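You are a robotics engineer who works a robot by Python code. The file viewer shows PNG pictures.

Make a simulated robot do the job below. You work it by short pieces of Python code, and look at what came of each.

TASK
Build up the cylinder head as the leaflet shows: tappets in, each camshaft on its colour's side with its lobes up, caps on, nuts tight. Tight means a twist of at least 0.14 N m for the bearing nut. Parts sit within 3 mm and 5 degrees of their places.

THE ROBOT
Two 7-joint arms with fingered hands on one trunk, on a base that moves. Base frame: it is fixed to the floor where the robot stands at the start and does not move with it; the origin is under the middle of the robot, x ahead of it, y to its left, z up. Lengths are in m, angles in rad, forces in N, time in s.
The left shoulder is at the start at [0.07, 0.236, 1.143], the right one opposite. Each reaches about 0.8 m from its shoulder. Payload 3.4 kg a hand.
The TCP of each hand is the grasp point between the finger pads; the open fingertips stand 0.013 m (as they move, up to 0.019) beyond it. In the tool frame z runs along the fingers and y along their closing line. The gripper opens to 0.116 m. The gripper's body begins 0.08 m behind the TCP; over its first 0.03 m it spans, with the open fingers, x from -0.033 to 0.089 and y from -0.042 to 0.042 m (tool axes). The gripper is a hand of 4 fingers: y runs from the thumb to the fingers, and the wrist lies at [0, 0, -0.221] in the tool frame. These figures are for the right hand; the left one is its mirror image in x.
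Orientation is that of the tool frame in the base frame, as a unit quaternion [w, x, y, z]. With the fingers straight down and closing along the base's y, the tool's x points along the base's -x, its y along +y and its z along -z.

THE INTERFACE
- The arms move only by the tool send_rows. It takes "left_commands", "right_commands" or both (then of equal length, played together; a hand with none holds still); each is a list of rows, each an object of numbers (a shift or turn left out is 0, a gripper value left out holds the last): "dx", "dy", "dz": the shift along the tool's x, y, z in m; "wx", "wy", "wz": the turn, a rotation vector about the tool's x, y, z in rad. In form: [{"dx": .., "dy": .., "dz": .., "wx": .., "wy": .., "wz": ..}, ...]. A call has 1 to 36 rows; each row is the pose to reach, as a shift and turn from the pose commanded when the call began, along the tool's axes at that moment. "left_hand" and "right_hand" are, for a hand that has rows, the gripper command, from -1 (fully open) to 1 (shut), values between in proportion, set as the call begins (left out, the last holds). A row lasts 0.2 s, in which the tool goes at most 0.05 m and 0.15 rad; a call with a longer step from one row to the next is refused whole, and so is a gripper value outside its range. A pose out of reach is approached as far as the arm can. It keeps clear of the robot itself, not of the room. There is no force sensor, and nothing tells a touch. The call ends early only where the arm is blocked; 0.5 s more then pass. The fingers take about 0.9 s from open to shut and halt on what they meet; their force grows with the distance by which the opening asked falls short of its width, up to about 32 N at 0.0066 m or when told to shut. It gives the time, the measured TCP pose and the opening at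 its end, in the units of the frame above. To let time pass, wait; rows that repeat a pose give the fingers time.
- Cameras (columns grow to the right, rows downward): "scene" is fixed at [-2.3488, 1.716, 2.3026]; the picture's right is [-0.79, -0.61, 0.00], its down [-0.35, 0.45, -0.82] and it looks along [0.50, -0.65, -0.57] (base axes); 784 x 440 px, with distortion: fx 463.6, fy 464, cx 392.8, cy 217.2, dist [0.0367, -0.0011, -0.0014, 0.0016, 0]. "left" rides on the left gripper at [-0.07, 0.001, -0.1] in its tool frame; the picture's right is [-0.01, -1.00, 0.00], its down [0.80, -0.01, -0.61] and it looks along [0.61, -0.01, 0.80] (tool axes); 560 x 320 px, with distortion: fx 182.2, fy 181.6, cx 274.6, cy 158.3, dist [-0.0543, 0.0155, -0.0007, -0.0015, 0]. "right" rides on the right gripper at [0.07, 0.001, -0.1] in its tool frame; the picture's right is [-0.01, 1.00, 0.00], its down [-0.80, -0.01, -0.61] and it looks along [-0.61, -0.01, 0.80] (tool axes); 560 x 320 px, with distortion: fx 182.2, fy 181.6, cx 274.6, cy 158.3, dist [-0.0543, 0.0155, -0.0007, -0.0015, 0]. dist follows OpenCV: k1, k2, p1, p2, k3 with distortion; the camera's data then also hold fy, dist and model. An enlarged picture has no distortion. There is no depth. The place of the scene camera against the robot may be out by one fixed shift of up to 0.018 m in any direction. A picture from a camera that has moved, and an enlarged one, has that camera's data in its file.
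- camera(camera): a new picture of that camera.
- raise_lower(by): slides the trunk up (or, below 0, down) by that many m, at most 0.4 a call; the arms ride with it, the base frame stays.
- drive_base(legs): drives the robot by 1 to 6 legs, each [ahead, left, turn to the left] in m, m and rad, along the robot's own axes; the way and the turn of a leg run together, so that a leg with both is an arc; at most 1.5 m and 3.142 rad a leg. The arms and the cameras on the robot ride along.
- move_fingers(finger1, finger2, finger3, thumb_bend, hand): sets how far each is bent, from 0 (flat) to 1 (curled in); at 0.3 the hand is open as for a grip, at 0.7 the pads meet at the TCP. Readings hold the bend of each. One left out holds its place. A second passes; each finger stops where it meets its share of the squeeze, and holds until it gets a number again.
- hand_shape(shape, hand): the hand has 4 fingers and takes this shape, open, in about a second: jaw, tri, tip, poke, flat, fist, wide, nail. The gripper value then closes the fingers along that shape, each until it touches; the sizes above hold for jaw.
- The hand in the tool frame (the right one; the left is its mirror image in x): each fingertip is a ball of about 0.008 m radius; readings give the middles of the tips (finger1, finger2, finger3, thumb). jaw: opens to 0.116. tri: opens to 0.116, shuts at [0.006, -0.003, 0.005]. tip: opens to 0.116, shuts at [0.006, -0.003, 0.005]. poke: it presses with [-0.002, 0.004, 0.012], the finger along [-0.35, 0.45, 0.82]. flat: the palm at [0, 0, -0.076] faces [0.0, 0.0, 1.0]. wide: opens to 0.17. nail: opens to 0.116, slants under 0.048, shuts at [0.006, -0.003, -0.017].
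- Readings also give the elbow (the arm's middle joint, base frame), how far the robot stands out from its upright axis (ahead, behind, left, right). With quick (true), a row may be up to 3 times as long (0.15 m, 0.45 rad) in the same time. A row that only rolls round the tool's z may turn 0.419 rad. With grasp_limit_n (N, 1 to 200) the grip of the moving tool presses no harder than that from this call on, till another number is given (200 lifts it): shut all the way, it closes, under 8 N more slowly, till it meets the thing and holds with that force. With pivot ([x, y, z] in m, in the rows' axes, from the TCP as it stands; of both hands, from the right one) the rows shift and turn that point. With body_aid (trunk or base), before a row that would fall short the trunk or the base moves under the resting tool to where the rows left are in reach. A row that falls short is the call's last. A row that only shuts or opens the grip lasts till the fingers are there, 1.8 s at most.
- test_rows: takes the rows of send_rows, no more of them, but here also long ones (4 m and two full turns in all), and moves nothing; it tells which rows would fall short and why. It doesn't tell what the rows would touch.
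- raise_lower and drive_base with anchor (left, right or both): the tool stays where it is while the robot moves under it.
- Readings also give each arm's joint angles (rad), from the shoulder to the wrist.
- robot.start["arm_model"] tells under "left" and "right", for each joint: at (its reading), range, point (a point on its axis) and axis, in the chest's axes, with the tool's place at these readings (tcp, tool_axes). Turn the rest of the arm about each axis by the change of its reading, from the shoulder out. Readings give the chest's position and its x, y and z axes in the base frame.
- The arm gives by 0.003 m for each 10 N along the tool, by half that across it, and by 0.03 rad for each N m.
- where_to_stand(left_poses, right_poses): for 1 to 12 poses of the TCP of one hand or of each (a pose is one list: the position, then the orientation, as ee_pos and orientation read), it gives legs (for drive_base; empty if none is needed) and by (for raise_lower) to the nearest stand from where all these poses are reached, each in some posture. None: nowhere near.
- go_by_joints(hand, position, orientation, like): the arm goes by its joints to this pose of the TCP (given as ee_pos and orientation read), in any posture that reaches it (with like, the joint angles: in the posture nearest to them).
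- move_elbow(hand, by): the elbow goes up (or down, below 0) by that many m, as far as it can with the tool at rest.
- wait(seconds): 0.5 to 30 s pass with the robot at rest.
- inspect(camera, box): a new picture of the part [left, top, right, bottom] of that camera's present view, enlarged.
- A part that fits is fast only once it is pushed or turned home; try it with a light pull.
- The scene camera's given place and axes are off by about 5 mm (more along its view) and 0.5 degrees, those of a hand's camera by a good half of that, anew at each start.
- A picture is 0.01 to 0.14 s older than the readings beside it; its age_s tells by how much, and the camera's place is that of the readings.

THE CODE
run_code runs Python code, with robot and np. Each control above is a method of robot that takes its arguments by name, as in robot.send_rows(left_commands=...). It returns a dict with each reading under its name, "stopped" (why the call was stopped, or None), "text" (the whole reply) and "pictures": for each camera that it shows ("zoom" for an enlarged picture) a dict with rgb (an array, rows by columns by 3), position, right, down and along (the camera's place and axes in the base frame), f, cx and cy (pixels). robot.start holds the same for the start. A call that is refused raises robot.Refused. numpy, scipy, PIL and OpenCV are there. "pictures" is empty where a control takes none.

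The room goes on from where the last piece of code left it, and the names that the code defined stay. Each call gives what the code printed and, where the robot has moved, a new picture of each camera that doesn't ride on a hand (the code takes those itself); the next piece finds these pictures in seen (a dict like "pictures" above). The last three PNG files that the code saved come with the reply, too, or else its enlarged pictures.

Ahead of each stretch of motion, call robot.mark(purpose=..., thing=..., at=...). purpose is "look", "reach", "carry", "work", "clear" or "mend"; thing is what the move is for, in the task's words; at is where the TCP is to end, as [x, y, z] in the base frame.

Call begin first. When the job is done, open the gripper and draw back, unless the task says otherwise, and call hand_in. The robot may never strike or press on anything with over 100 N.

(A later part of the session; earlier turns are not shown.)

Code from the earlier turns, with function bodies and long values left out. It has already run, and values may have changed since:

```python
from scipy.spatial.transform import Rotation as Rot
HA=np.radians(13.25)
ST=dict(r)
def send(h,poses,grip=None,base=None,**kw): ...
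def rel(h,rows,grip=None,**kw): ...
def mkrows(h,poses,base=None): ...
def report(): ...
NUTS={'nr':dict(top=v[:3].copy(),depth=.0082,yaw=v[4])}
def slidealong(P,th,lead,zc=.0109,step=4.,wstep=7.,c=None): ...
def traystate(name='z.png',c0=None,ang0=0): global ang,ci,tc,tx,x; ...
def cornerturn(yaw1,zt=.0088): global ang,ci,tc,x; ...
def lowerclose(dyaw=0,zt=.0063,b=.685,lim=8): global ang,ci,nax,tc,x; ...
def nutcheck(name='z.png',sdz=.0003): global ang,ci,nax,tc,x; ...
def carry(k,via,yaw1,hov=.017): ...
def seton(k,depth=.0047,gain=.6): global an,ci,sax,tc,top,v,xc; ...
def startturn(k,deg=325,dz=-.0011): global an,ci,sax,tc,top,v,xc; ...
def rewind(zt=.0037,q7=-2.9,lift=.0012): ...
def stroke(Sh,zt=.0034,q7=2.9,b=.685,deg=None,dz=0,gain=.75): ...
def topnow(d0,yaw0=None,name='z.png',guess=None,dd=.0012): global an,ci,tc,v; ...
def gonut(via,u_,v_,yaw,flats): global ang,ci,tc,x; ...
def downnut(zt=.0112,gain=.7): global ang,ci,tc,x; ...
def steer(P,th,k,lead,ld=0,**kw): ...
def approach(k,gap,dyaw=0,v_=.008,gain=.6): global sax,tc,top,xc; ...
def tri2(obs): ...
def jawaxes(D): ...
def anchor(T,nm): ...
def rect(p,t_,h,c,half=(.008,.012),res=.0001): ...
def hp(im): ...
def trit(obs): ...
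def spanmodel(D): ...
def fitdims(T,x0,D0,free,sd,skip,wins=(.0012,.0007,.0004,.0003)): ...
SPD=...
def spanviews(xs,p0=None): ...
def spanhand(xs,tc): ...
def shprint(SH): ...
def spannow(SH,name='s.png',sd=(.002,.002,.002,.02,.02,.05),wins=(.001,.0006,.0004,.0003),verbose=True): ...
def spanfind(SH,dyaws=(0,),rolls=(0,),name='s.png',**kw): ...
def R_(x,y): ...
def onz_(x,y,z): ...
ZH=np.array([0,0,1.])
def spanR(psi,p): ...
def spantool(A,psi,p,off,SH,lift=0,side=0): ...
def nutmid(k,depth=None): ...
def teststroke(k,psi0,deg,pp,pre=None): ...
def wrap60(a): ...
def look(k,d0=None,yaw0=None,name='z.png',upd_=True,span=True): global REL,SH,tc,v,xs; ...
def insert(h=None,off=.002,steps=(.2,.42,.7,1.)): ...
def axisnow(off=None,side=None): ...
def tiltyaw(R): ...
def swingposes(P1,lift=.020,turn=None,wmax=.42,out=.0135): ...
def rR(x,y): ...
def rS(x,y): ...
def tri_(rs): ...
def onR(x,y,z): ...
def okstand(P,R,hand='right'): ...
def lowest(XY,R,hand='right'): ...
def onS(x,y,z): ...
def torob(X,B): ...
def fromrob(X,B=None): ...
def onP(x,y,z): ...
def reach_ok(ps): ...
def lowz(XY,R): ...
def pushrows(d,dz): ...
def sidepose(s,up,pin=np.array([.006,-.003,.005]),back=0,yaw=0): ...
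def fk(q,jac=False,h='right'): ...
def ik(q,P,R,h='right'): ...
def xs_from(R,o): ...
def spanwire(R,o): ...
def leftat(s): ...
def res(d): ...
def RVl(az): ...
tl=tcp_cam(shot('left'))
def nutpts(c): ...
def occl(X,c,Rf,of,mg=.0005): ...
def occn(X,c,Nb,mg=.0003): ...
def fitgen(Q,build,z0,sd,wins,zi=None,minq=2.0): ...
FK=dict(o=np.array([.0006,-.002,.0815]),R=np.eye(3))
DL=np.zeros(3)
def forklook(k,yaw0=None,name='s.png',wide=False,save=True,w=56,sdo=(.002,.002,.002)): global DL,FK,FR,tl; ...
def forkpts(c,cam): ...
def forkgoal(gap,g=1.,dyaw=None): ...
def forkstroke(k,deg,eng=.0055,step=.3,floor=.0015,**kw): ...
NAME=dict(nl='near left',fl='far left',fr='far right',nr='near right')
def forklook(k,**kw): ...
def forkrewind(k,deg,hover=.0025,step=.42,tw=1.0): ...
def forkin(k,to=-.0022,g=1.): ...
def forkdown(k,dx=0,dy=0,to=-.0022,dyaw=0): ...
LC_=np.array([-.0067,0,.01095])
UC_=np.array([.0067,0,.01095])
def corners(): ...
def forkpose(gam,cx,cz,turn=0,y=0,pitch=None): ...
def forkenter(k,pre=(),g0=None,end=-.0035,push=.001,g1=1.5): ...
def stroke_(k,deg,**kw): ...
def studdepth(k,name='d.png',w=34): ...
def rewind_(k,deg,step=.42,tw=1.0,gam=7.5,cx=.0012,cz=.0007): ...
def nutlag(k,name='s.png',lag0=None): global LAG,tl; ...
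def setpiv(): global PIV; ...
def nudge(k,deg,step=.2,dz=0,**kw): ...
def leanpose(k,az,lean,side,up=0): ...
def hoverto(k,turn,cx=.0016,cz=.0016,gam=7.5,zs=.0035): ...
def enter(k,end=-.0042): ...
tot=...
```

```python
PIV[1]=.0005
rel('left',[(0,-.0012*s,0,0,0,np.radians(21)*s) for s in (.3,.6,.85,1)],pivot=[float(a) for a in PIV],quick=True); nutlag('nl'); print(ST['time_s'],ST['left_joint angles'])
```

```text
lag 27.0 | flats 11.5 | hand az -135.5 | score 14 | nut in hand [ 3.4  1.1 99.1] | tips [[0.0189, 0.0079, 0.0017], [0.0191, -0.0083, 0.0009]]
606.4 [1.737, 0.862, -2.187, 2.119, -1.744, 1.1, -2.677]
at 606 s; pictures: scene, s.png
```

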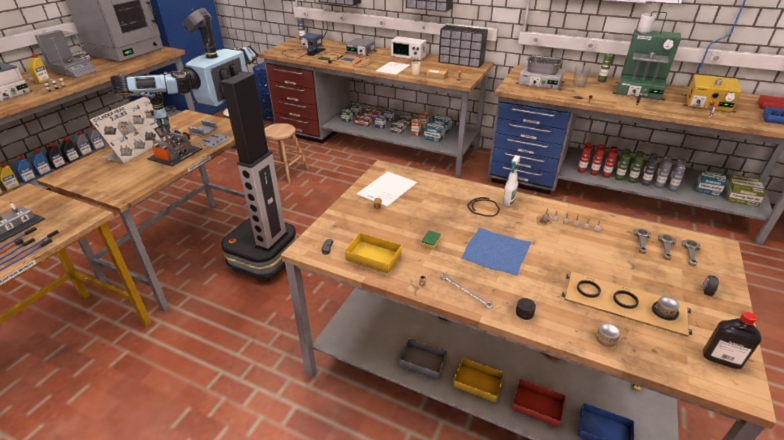

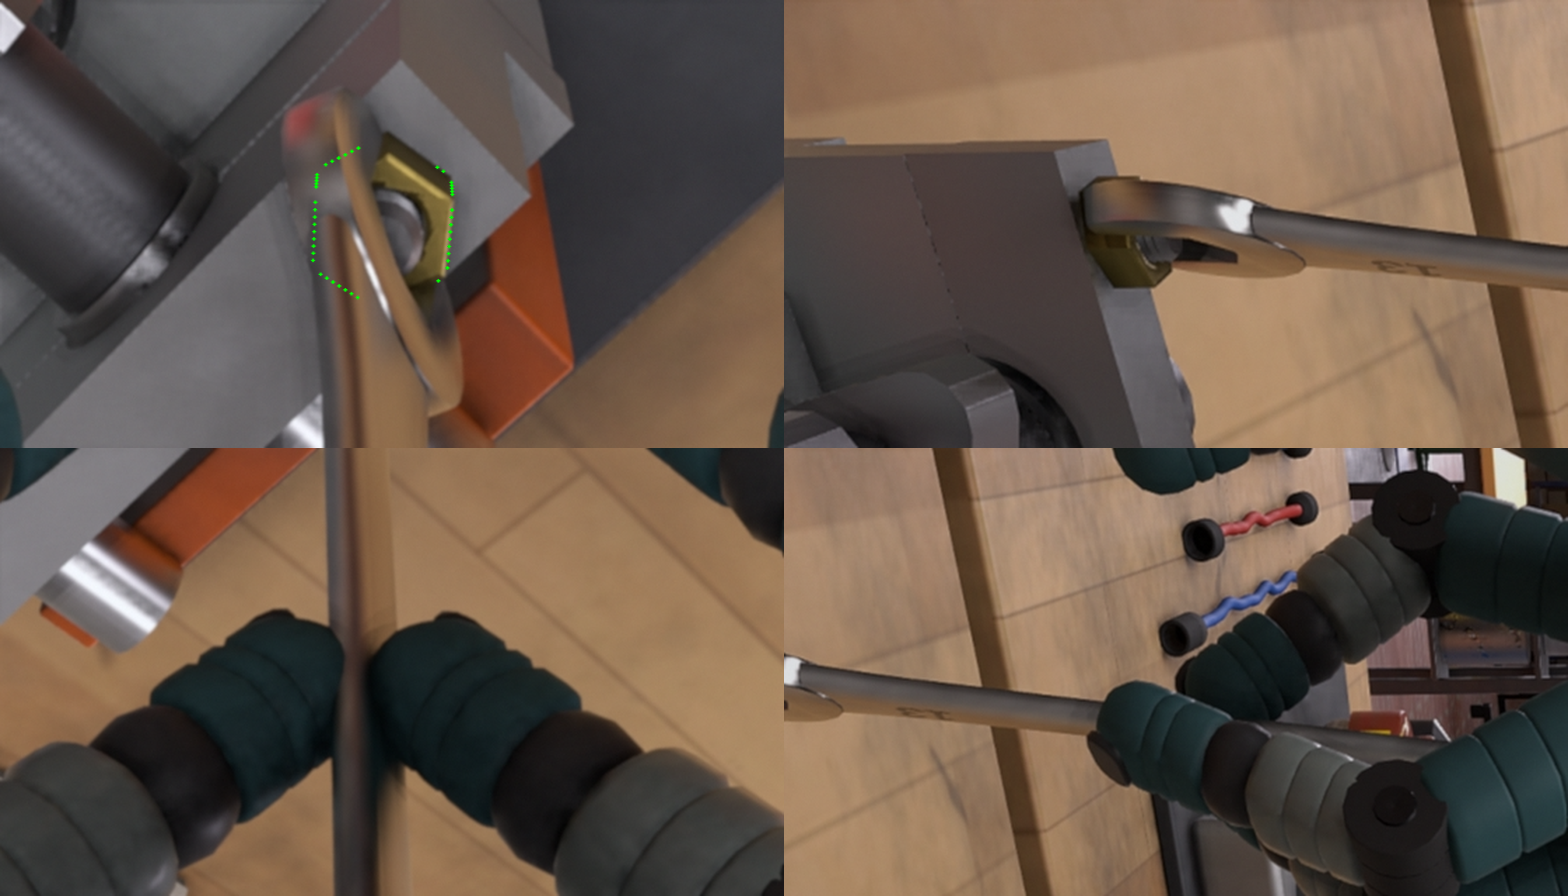

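```python
import inspect as _i
robot.mark(purpose='work',thing='bearing nut (%s)'%NAME['nl'],at=ST['left_ee_pos'])
nudge('nl',-22)
print(ST['time_s'],ST['left_joint angles'])
```

```text
lag 3.4 | flats 10.0 | hand az -113.4 | score 33 | nut in hand [ 3.1  1.8 98.9] | tips [[0.0185, 0.0067, 0.0011], [0.0191, -0.0083, 0.0009]]
607.5 [1.763, 0.862, -2.194, 2.124, -1.721, 1.101, -2.3]
at 608 s; pictures: scene, s.png
```

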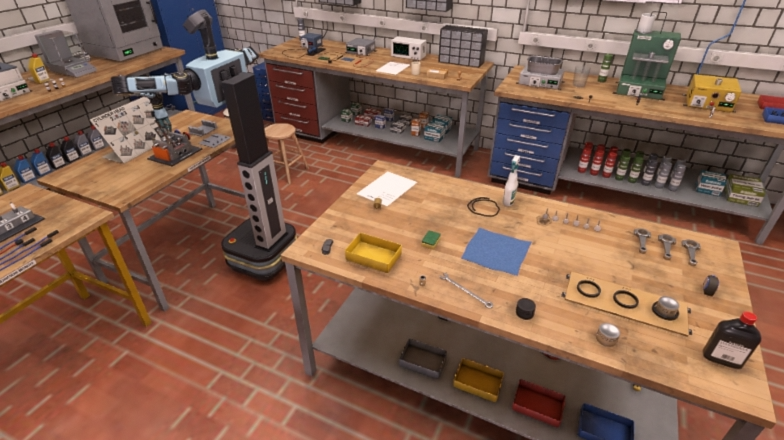

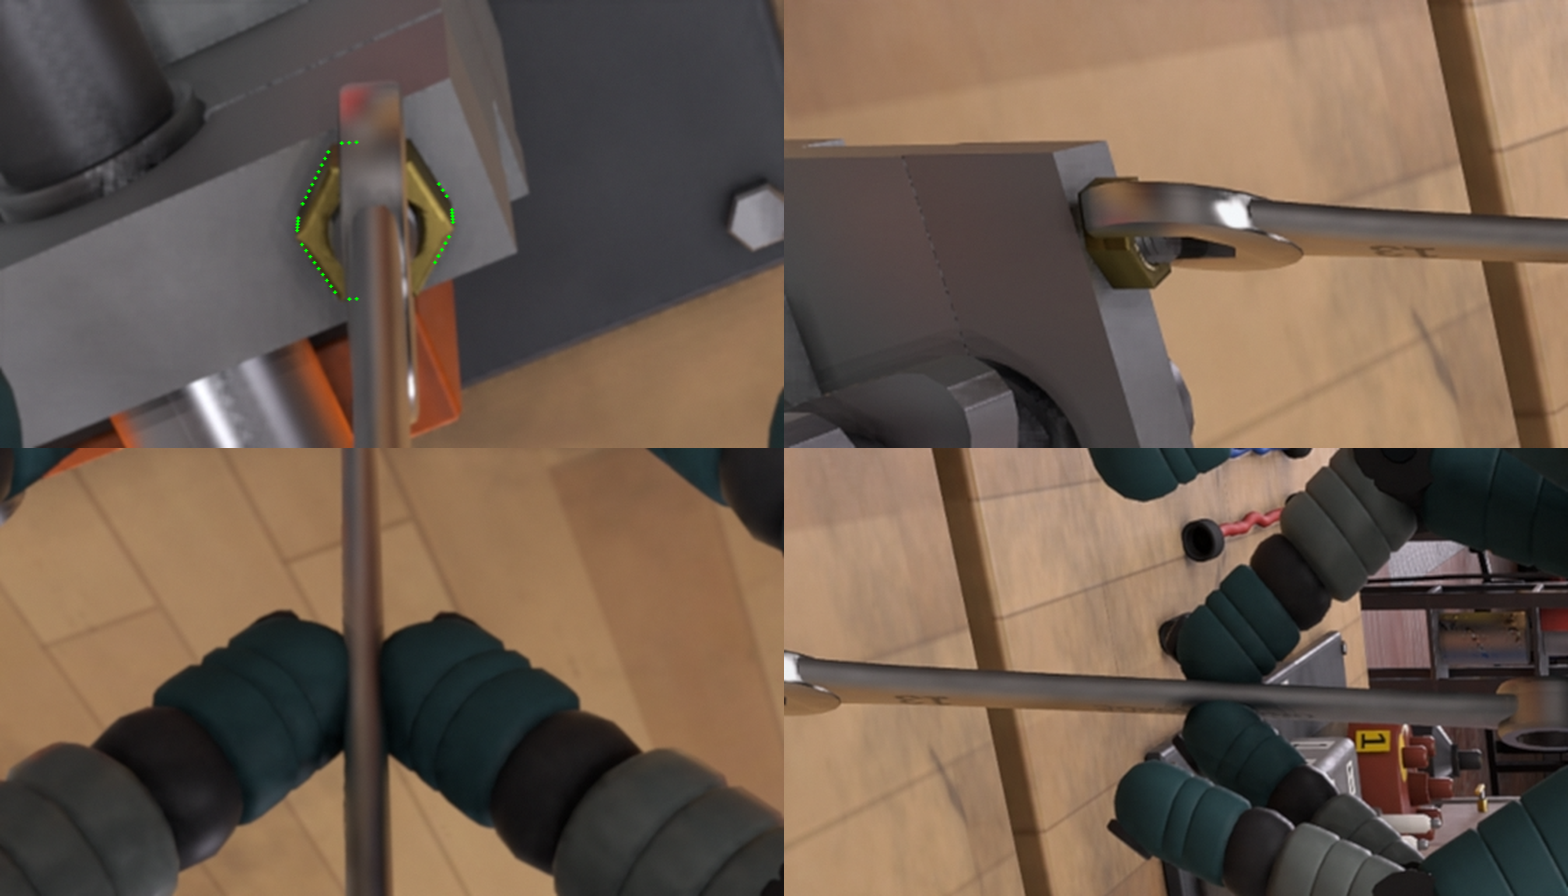

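```python
forklook('nl'); corners()
print(SPD, LC_, UC_)
print([ (j['range']) for j in robot.start['arm_model']['left']['joints']] if 'joints' in robot.start['arm_model']['left'] else robot.start['arm_model']['left'])
```

```text
nl score 153 [27, 68, 42, 16] | nut base [0.4561 0.4316 0.9739] flats 10.5 | nut from jaw: x 0.66 y 0.45, tips over nut top -3.94, dyaw 0.1 | jaw tilt x 2.4 y 0.1 | in hand [ 2.33  1.3  87.11] rot [-0.3  2.4 -3.8] | DL [-1.4 -2.4  0.2]
   low prong: 0.66 outside its flat, height -5.46 | high prong: -0.24 outside, height -4.91 | y -0.44
{'g': np.float64(0.00690955772149288), 'c': np.float64(0.0042347734578241595), 'tip': 0.009, 't': 0.0027, 'th': 0.003, 'R': np.float64(0.014840776058375204), 'oc': np.float64(0.001740838583504088), 'L': np.float64(0.15040375476512863), 'ro': np.float64(0.01017232252927845), 'rt': 0.004, 'w1': np.float64(0.006007331371449355), 'w2': np.float64(0.007200659900609277), 'ang': np.float64(0.27057433909480094), 'yo': np.float64(0.0027202996661788584)} [-0.0067  0.      0.0109] [0.0067 0.     0.0109]
{'at': [1.91026, 0.74194, -1.40132, 1.33238, -1.40708, 2.01149, -0.92223], 'range': [[-1.15192, 2.96706], [-0.40143, 2.56563], [-2.56563, 2.56563], [0.03491, 2.51327], [-2.86234, 2.86234], [-2.00713, 2.00713], [-3.00197, 3.00197]], 'point': [[0.0665, 0.1692, 0.0003], [0.0665, 0.2361, 0.0003], [0.1235, 0.2916, 0.0206], [0.2728, 0.4001, 0.079], [0.3581, 0.3708, 0.1251], [0.5064, 0.258, 0.2138], [0.5066, 0.258, 0.1588]], 'axis': [[0.0, -1.0, 0.0], [-0.3359, 0.0, 0.9419], [-0.6943, -0.6758, -0.2476], [0.4384, -0.1243, -0.8902], [-0.7186, 0.5464, -0.4302], [0.604, 0.7969, 0.0031], [-0.005, -0.0001, 1.0]], 'slides': [False, False, False, False, False, False, False], 'tcp': [0.5075, 0.258, -0.0076], 'tool_axes': [[-1.0, -0.0001, -0.005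], [-0.0001, 1.0, 0.0001], [0.005, 0.0001, -1.0]]}
at 608 s; pictures: s.png
```

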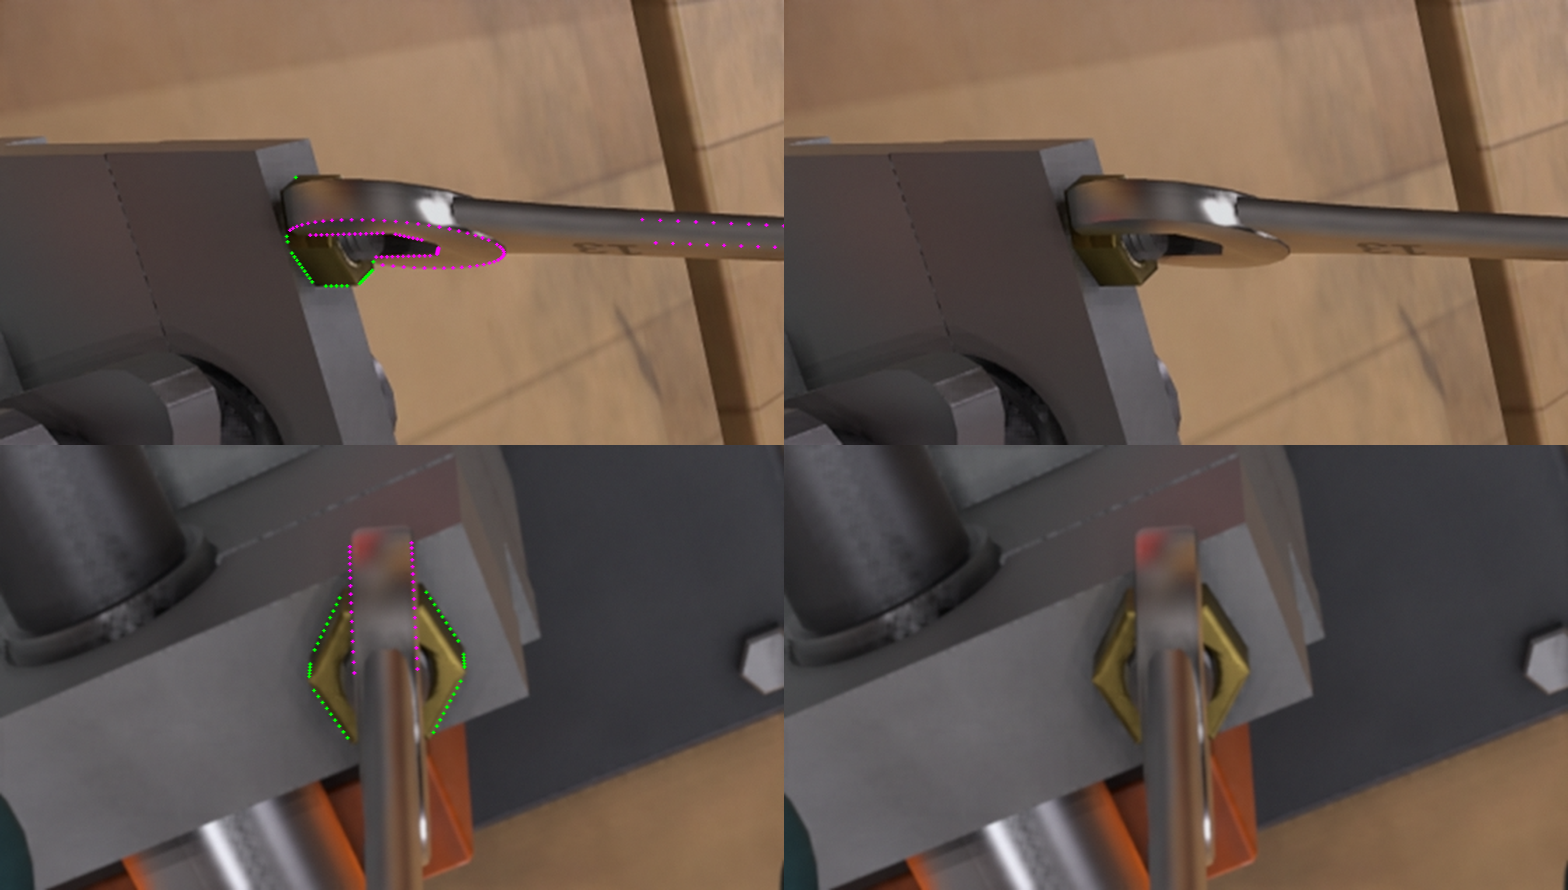

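```python
def rewindrows(deg,step=.42,tw=2.0,gam=7.5,cx=.0018,cz=.0016):
    C=corners()/1e3; up=.003-C[:,2].min(); tip=FR['o']+FR['Rf']@[0,0,.01095]
    ps=[(tl[0]+ZH*up*s,Rot.from_euler('z',np.radians(r)).as_matrix()@tl[1]) for s,r in ((.35,1.5),(.85,2),(1.15,2),(1.2,2))]
    a=np.radians(deg+FR['dyaw']+tw); E=forkpose(gam,cx,.0035,turn=deg+tw); Qa=Rot.from_euler('z',a).as_matrix(); th=tl[1].T@(tip-tl[0])
    dw=Rot.from_matrix((Qa@tl[1]).T@E[1]).as_rotvec(); t0=tip+ZH*up*1.2; t1=E[0]+E[1]@th
    n=int(np.ceil(abs(a)/step+1.5)); wt=np.ones(n); wt[0]=.25; wt[-1]=.3
    for s in np.cumsum(wt)/wt.sum():
        b=np.clip((s-.7)/.3,0,1); b=b*b*(3-2*b); R=Rot.from_euler('z',a*s).as_matrix()@tl[1]@Rot.from_rotvec(dw*b).as_matrix(); ps.append((t0+(t1-t0)*s-R@th,R))
    return ps+[forkpose(gam,cx,z,turn=deg+tw) for z in ((.0035+cz)/2,cz)]
def leverpose(lean,turn=0,side=-1,fwd=None,h=None,x=0,inpl=0):
    "tool pose with the jaw on the nut's flats (turned 'turn' deg anticlockwise), handle leaning by lean deg"
    nx=Rot.from_euler('z',np.radians(FR['dyaw']+turn)).as_matrix()@FR['xh']; ny=np.cross(nx,ZH); Rh=tl[1].T@FR['Rf']; oh=tl[1].T@(FR['o']-tl[0]); s=np.sin(np.radians(lean))/np.sin(np.radians(45))
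    fwd=.0027*s if fwd is None else fwd; h=.0017+.0013*s if h is None else h
    Rf=Rot.from_rotvec(nx*np.radians(lean)*side).as_matrix()@np.c_[nx,ny,-ZH]@Rot.from_rotvec([0,np.radians(inpl),0]).as_matrix()
    of=FR['axis']+nx*x-side*ny*fwd+ZH*h-Rf@[0,0,.01095]; Rt=Rf@Rh.T; return of-Rt@oh,Rt
def chk(ps,h='left'):
    q=np.array(ST[h+'_joint angles']); out=[]
    for p,R in ps: q=ik(q,p,R,h); out.append(q.copy())
    return np.array(out)
ps=rewindrows(300); print(len(ps))
lv=[leverpose(l,300) for l in (0,9,18,27,36,45)]+[leverpose(45,300-t) for t in range(20,141,20)]
Q=chk(ps+lv); print(np.round(Q[len(ps)-1:],2))
r=robot.test_rows(left_commands=mkrows('left',ps+lv,tl)); print(r['text'][:900])
```

```text
low prong: 0.66 outside its flat, height -5.46 | high prong: -0.24 outside, height -4.91 | y -0.44
21
[[ 1.54  0.98 -1.96  2.23 -1.94  1.26  3.05]
 [ 1.54  0.92 -1.94  2.06 -1.74  1.25  2.85]
 [ 1.51  1.1  -1.93  2.11 -1.71  1.11  2.69]
 [ 1.47  1.25 -1.93  2.11 -1.62  0.96  2.49]
 [ 1.42  1.36 -1.93  2.07 -1.45  0.82  2.21]
 [ 1.34  1.42 -1.93  1.98 -1.17  0.73  1.86]
 [ 1.25  1.43 -1.92  1.86 -0.8   0.71  1.45]
 [ 1.28  1.2  -1.88  1.57 -0.77  1.04  1.23]
 [ 1.3   0.93 -1.86  1.27 -0.8   1.33  1.02]
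 [ 1.3   0.65 -1.87  0.96 -0.86  1.58  0.78]
 [ 1.3   0.36 -1.91  0.66 -0.97  1.77  0.51]
 [ 1.27  0.09 -1.98  0.4  -1.09  1.89  0.21]
 [ 1.29 -0.02 -2.06  0.47 -1.2   1.89  0.05]
 [ 1.36 -0.03 -2.12  0.75 -1.29  1.83 -0.  ]]
every row is in reach
left fingertips at the last pose, as now bent (base frame): [[0.394, 0.519, 1.065], [0.39, 0.477, 1.052], [0.399, 0.472, 1.041], [0.427, 0.497, 1.024]]
at 608 s; pictures: scene
```

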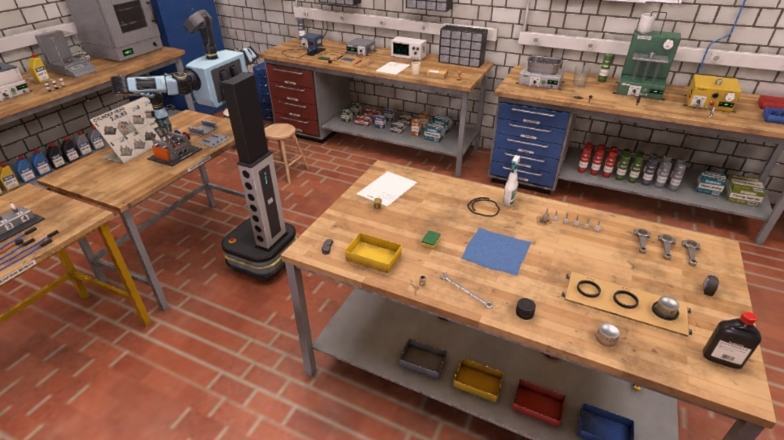

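```python
def rewind_(k,deg,look=True,**kw):
    ps=rewindrows(deg,**kw)
    robot.mark(purpose='work',thing='bearing nut (%s)'%NAME[k],at=[float(a) for a in ps[-1][0]])
    send('left',ps,base=tl,quick=True); print('t',ST['time_s'],ST['left_joint angles'],ST['left_fingertips'][1:3])
    if look: forklook(k); return corners()
rewind_('nl',300)
```

```text
low prong: 0.66 outside its flat, height -5.46 | high prong: -0.24 outside, height -4.91 | y -0.44
t 612.3 [1.316, 1.016, -1.731, 2.241, -2.009, 1.353, 3.004] [[0.0185, 0.0067, 0.0011], [0.0191, -0.0083, 0.0009]]
nl score 118 [14, 81, 5, 18] | nut base [0.4558 0.4313 0.974 ] flats 8.1 | nut from jaw: x 0.57 y 1.17, tips over nut top 3.70, dyaw 0.1 | jaw tilt x 8.3 y 0.1 | in hand [ 3.47 -0.12 86.05] rot [-0.4  3.2  0.5] | DL [-0.9 -3.3  2. ]
   low prong: -0.00 outside its flat, height 1.49 | high prong: 0.30 outside, height 3.43 | y -1.16
at 612 s; pictures: scene, s.png
```

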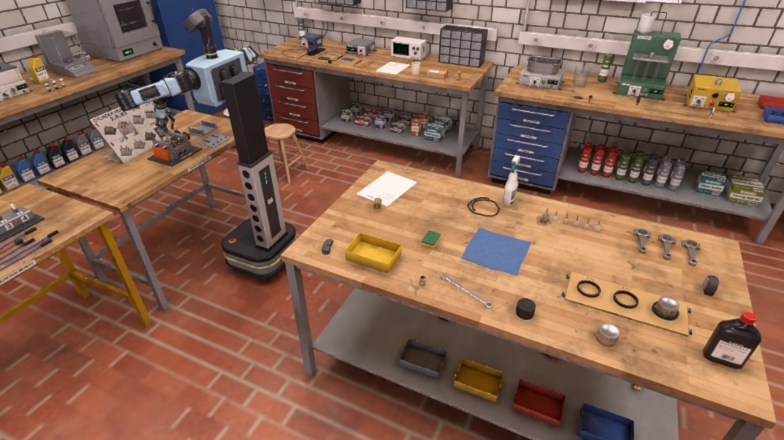

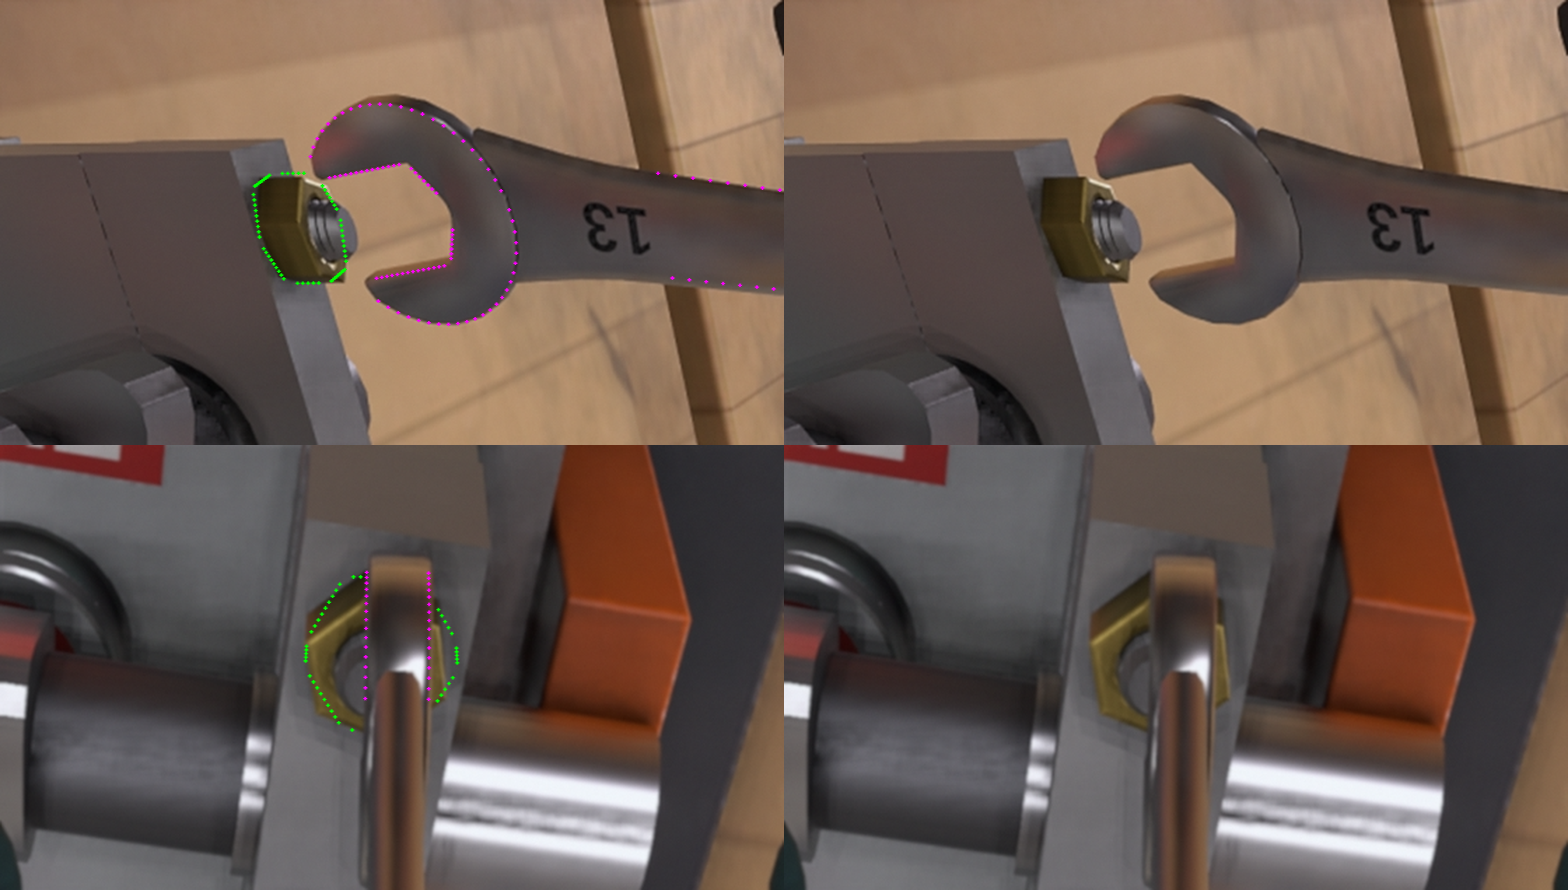

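```python
y0=NUTS['nl']['yaw']
for d in (-25,25):
    forklook('nl',yaw0=y0+np.radians(d),wide=True,save=False,name='s%d.png'%d)
```

```text
nl score 180 [43, 83, 36, 18] | nut base [0.456  0.4305 0.9746] flats 45.8 | nut from jaw: x 0.73 y 1.80, tips over nut top 3.39, dyaw -21.1 | jaw tilt x 8.5 y -1.0 | in hand [ 3.19 -0.19 85.33] rot [0.6 3.5 1.5] | DL [-1.3 -3.1  2.4]
nl score 182 [44, 84, 36, 18] | nut base [0.4561 0.4306 0.9745] flats 45.6 | nut from jaw: x 0.75 y 1.72, tips over nut top 3.39, dyaw -21.7 | jaw tilt x 8.4 y -0.6 | in hand [ 3.02 -0.14 84.91] rot [0.2 3.4 1.2] | DL [-1.5 -3.3  2.9]
at 612 s; pictures: s-25.png, s25.png
```

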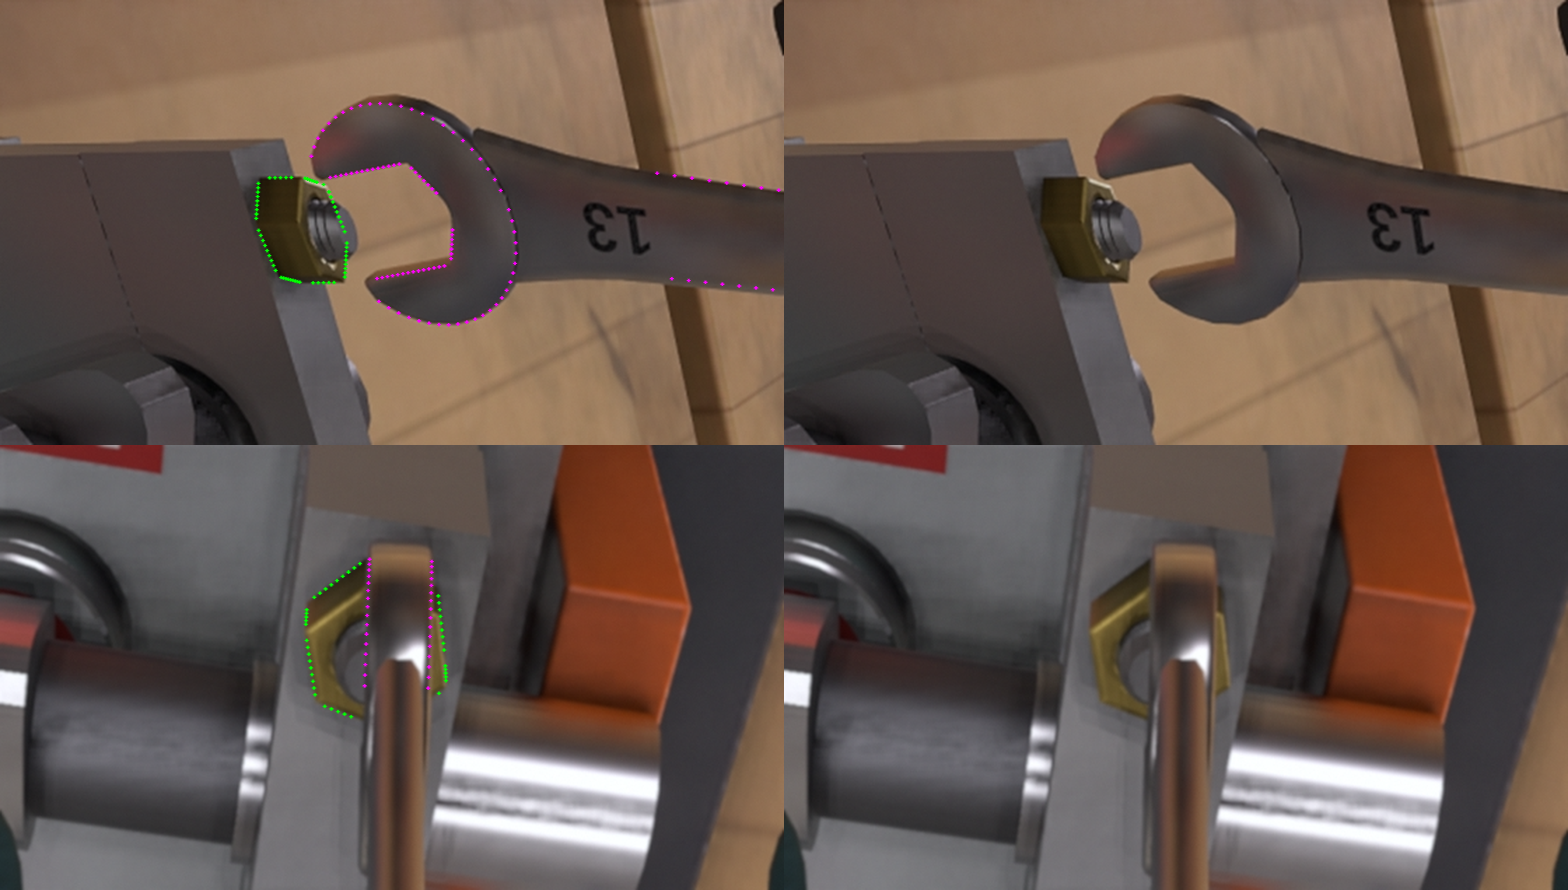

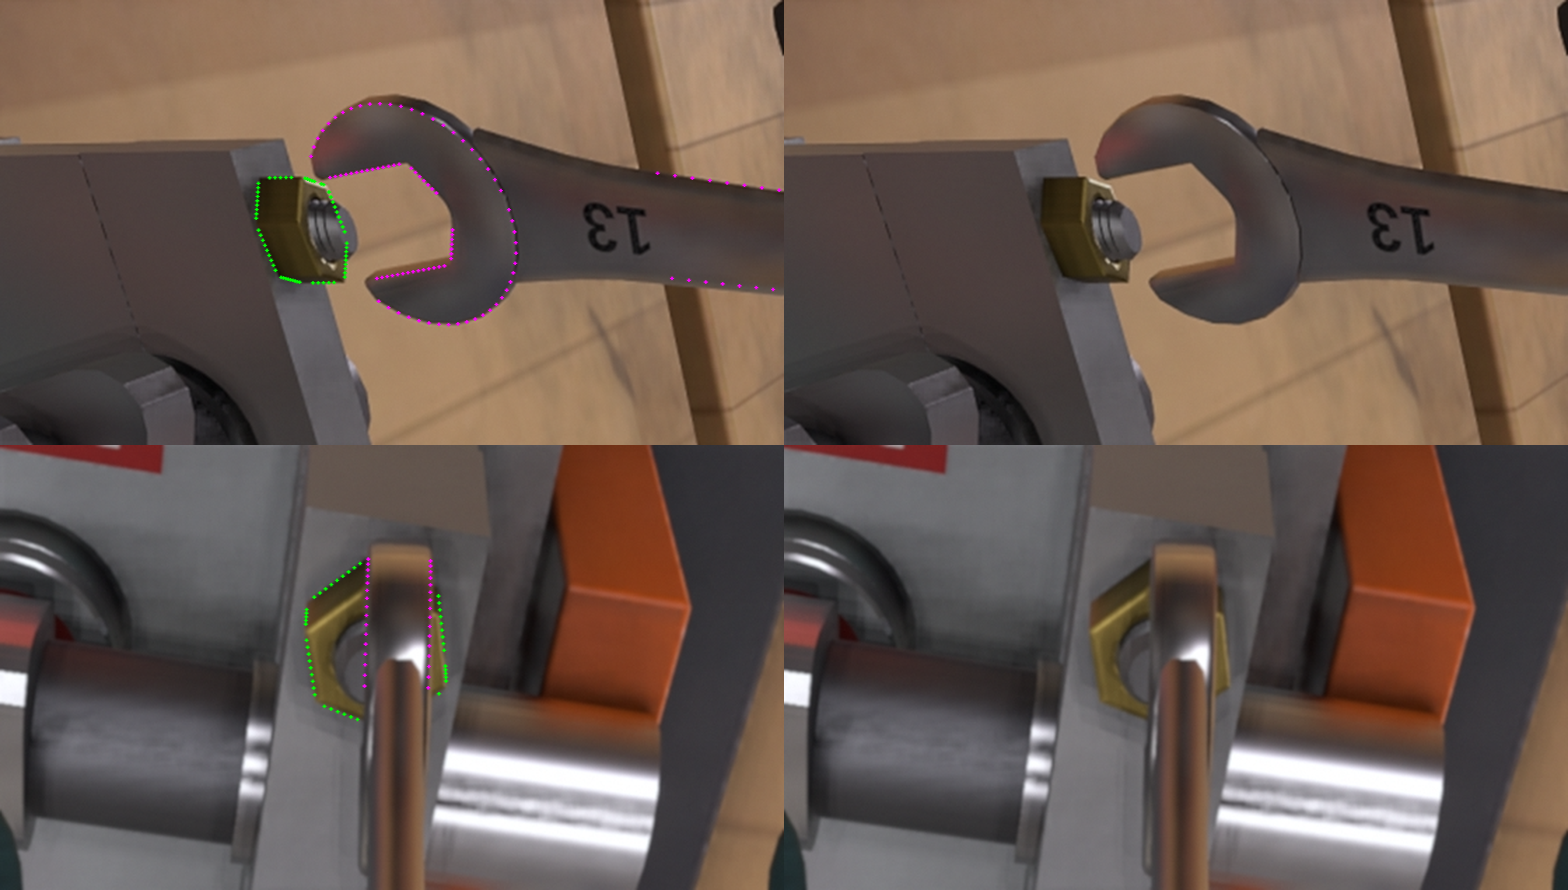

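```python
import io,contextlib
_fl1=forklook
def flook(k,name='s.png',cands=(0,-20,20),**kw):
    "forklook that tries several nut angles and keeps the best"
    global FK,DL
    y0=NUTS[k]['yaw']; res=[]
    for d in cands:
        b=io.StringIO()
        with contextlib.redirect_stdout(b): _fl1(k,yaw0=y0+np.radians(d),save=False,name=None,**kw)
        t=b.getvalue(); parts=eval(t[t.index('['):t.index(']')+1]); res.append((sum(parts),FR['yaw']))
        if d==0 and parts[0]+parts[2]>=62: break
    return _fl1(k,yaw0=max(res)[1],name=name,**kw)
forklook=flook
forklook('nl',cands=(-22,),name=None)
hoverto('nl',0)
```

```text
nl score 179 [43, 83, 35, 18] | nut base [0.4561 0.4306 0.9745] flats 45.7 | nut from jaw: x 0.73 y 1.78, tips over nut top 3.38, dyaw -21.5 | jaw tilt x 8.5 y -0.8 | in hand [ 3.07 -0.18 84.99] rot [0.4 3.5 1.3] | DL [-1.4 -3.2  2.8]
   low prong: 0.36 outside its flat, height 1.15 | high prong: -0.99 outside, height 3.14 | y -1.72
t 613.9 [1.332, 1.042, -1.737, 2.231, -1.965, 1.318, 2.592]
nl score 188 [47, 82, 42, 17] | nut base [0.4561 0.4302 0.9747] flats 45.7 | nut from jaw: x 1.16 y -0.63, tips over nut top 4.39, dyaw 1.2 | jaw tilt x 7.1 y -0.8 | in hand [ 3.17  0.09 84.71] rot [0.4 3.  2.8] | DL [-1.7 -2.6  3. ]
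   low prong: 0.73 outside its flat, height 2.33 | high prong: -0.39 outside, height 3.98 | y 0.55
at 614 s; pictures: scene, s.png
```

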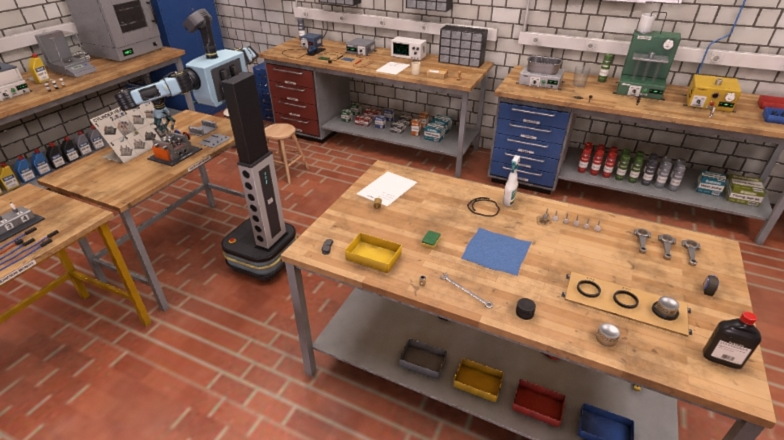

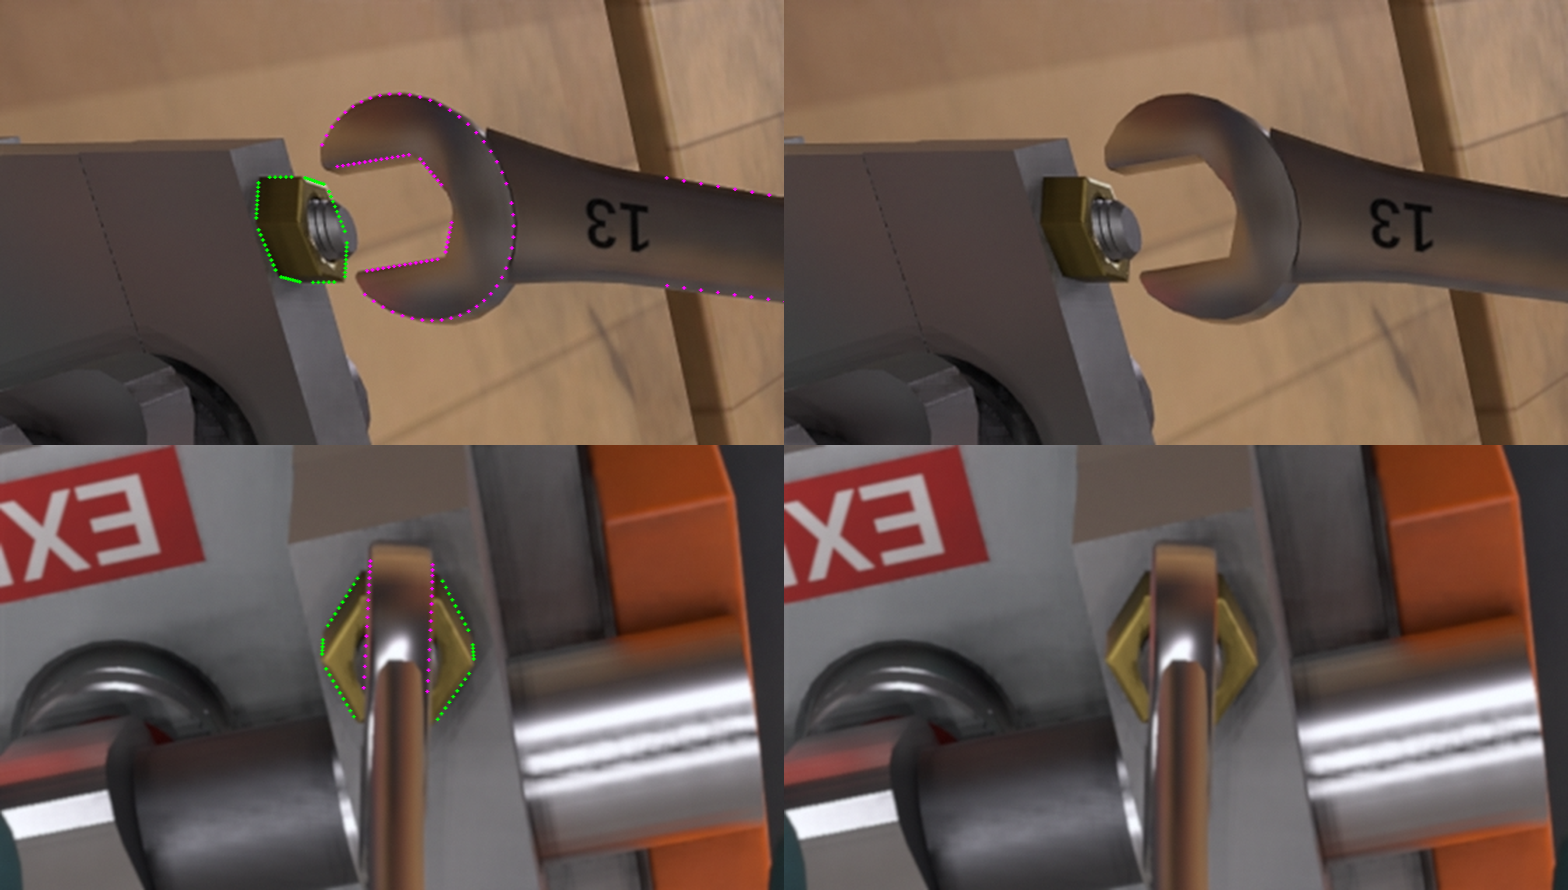

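```python
ok=enter('nl'); print(ok); studdepth('nl')
```

```text
low prong: 0.73 outside its flat, height 2.33 | high prong: -0.39 outside, height 3.98 | y 0.55
t 616.1
nl score 169 [34, 78, 42, 15] | nut base [0.456  0.4302 0.9747] flats 45.8 | nut from jaw: x 0.07 y 0.39, tips over nut top -2.70, dyaw 0.9 | jaw tilt x 1.7 y -0.5 | in hand [ 2.73 -0.46 85.15] rot [0.4 2.5 3.3] | DL [-0.3 -1.6  2.8]
   low prong: 0.13 outside its flat, height -4.15 | high prong: 0.30 outside, height -3.75 | y -0.43
True
stud depth 10.20 (counted 10.20) peak 3.15/1.81
at 616 s; pictures: scene, s.png, d.png
```

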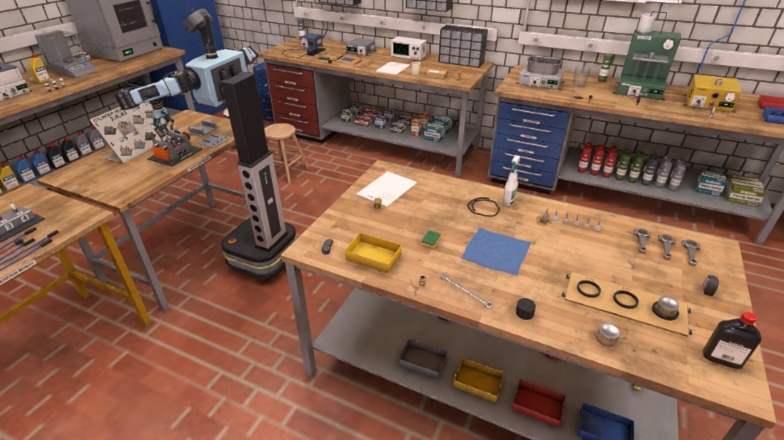

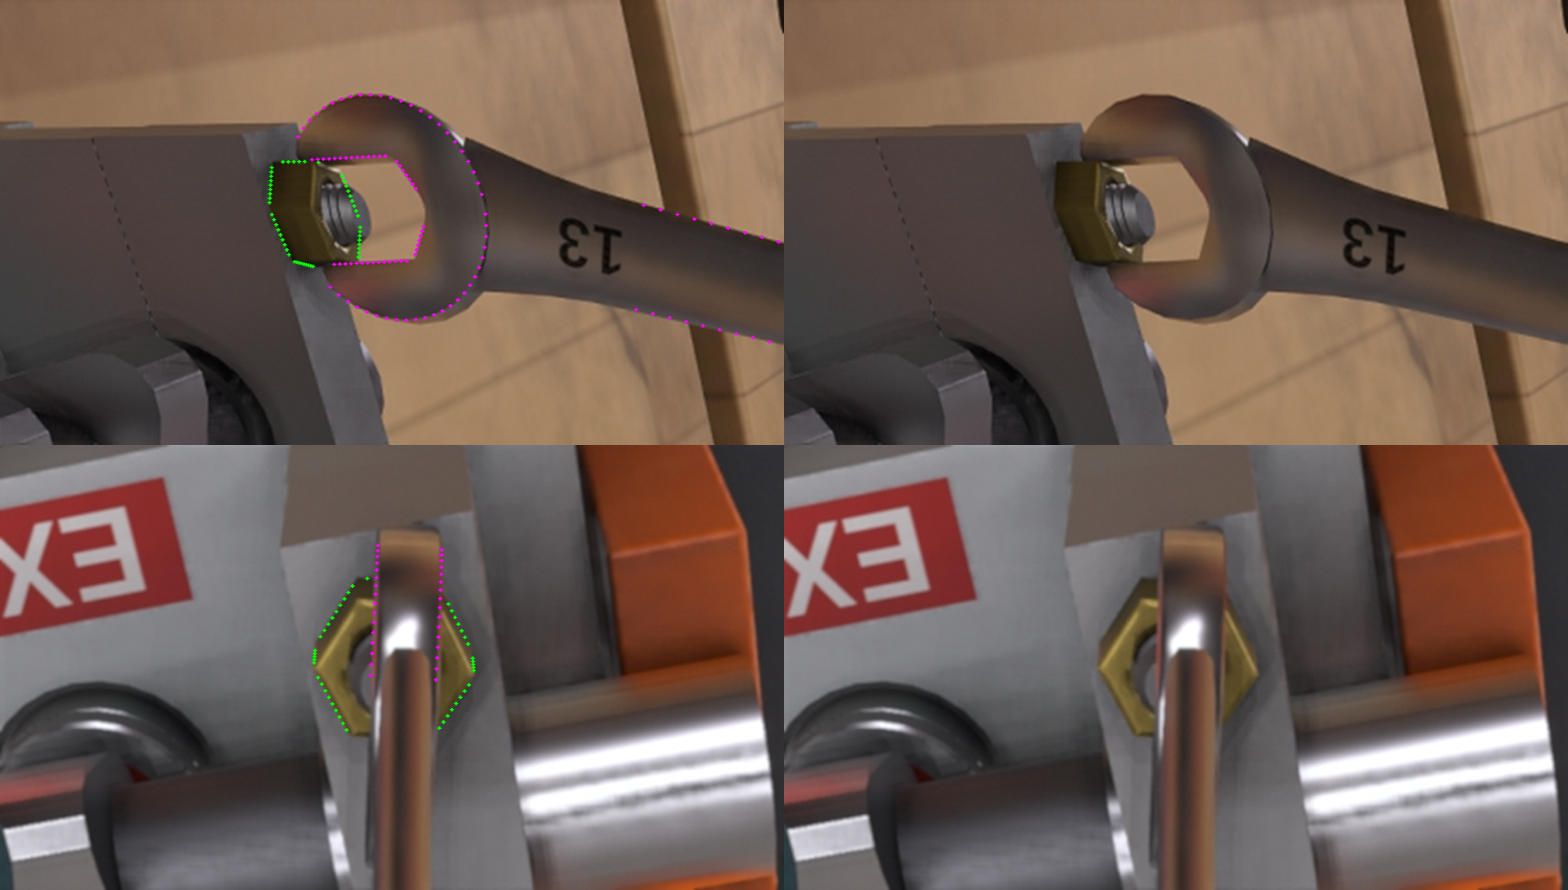

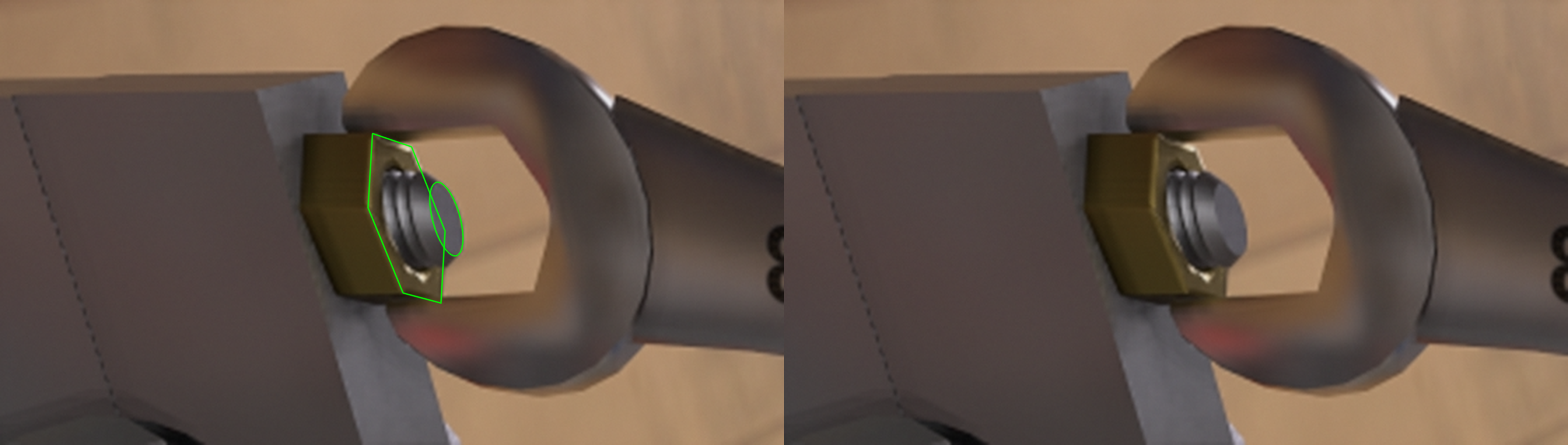

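```python
def leverstate(side=-1,pr=True):
    Rf=FR['Rf']; M=FR['o']+Rf@[0,0,.01095]-FR['axis']; nx=Rot.from_euler('z',np.radians(FR['dyaw'])).as_matrix()@FR['xh']; ny=np.cross(nx,ZH)
    lean=np.degrees(np.arctan2(-side*Rf[:,2]@ny,-Rf[2,2])); hx=tl[1][:,0]
    # turn of the hand (about the vertical) against the place where its x would lie along the nut's across-flats line
    hl=np.degrees(np.arctan2(np.cross(hx,nx)[2],hx@nx)); S=dict(x=M@nx,fwd=-side*M@ny,h=M[2],lean=lean,handlag=hl,az=(np.degrees(np.arctan2(side*ny[1],side*ny[0])-HA)+180)%360-180)
    if pr: print('   lever: tips x %.2f fwd %.2f h %.2f | lean %.1f toward %.0f | jaw lag %.1f, hand lag %.1f | jaw x-axis dips %.1f, hand x-axis dips %.1f | flats %.1f | tips y %s'%(S['x']*1e3,S['fwd']*1e3,S['h']*1e3,lean,S['az'],FR['dyaw'],hl,np.degrees(-Rf[2,0]),np.degrees(-hx[2]),np.degrees(FR['yaw']-HA)%60,[a[1] for a in ST['left_fingertips'][1:3]]))
    return S
def blend(ps):
    "make a list of poses start from where the hand really is: the first pose's offset fades out"
    d=tl[0]-ps[0][0]; w=Rot.from_matrix(tl[1]@ps[0][1].T).as_rotvec(); n=len(ps)-1; out=[]
    for i,(p,R) in enumerate(ps[1:],1):
        f=max(0,1-i/min(n,3)); out.append((p+d*f,Rot.from_rotvec(w*f).as_matrix()@R))
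    return out
def leanrows(l0,l1,step=7.,turn=0,side=-1,inpl=1.):
    n=int(np.ceil(abs(l1-l0)/step+1)); wt=np.ones(n); wt[0]=.5; wt[-1]=.45
    return blend([leverpose(l0+(l1-l0)*s,turn*s,side,inpl=inpl) for s in np.r_[0,np.cumsum(wt)/wt.sum()]])
leverstate()
ps=leanrows(0,45); Q=chk(ps+[leverpose(45,-t) for t in range(15,121,15)]); print(np.round(Q,2))
r=robot.test_rows(left_commands=mkrows('left',ps+[leverpose(45,-t) for t in range(15,121,15)],tl)); print(r['text'][:600])
```

```text
lever: tips x 0.08 fwd -0.43 h 2.55 | lean -0.5 toward 76 | jaw lag 0.9, hand lag -2.5 | jaw x-axis dips -1.7, hand x-axis dips 0.8 | flats 45.8 | tips y [0.0067, -0.0083]
[[ 1.32  1.01 -1.71  2.08 -1.81  1.3   2.47]
 [ 1.29  1.09 -1.68  2.04 -1.7   1.22  2.32]
 [ 1.26  1.15 -1.66  1.98 -1.57  1.15  2.15]
 [ 1.22  1.19 -1.64  1.9  -1.42  1.1   1.97]
 [ 1.18  1.2  -1.62  1.81 -1.26  1.08  1.79]
 [ 1.13  1.2  -1.6   1.7  -1.1   1.09  1.6 ]
 [ 1.07  1.18 -1.58  1.57 -0.95  1.13  1.43]
 [ 1.04  1.16 -1.57  1.51 -0.88  1.16  1.35]
 [ 1.11  0.94 -1.58  1.26 -0.94  1.41  1.2 ]
 [ 1.16  0.73 -1.6   1.02 -1.01  1.6   1.02]
 [ 1.2   0.51 -1.65  0.79 -1.09  1.76  0.81]
 [ 1.22  0.28 -1.71  0.54 -1.19  1.87  0.57]
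 [ 1.21  0.04 -1.79  0.28 -1.29  1.94  0.3 ]
 [ 1.19 -0.15 -1.88  0.1  -1.39  1.97  0.06]
 [ 1.12 -0.38 -1.99 -0.16 -1.51  1.96 -0.22]
 [ 1.01 -0.58 -2.11 -0.4  -1.63  1.9  -0.49]]
every row is in reach
left fingertips at the last pose, as now bent (base frame): [[0.388, 0.514, 1.067], [0.384, 0.473, 1.051], [0.394, 0.469, 1.04], [0.423, 0.496, 1.026]]
at 616 s; pictures: scene
```

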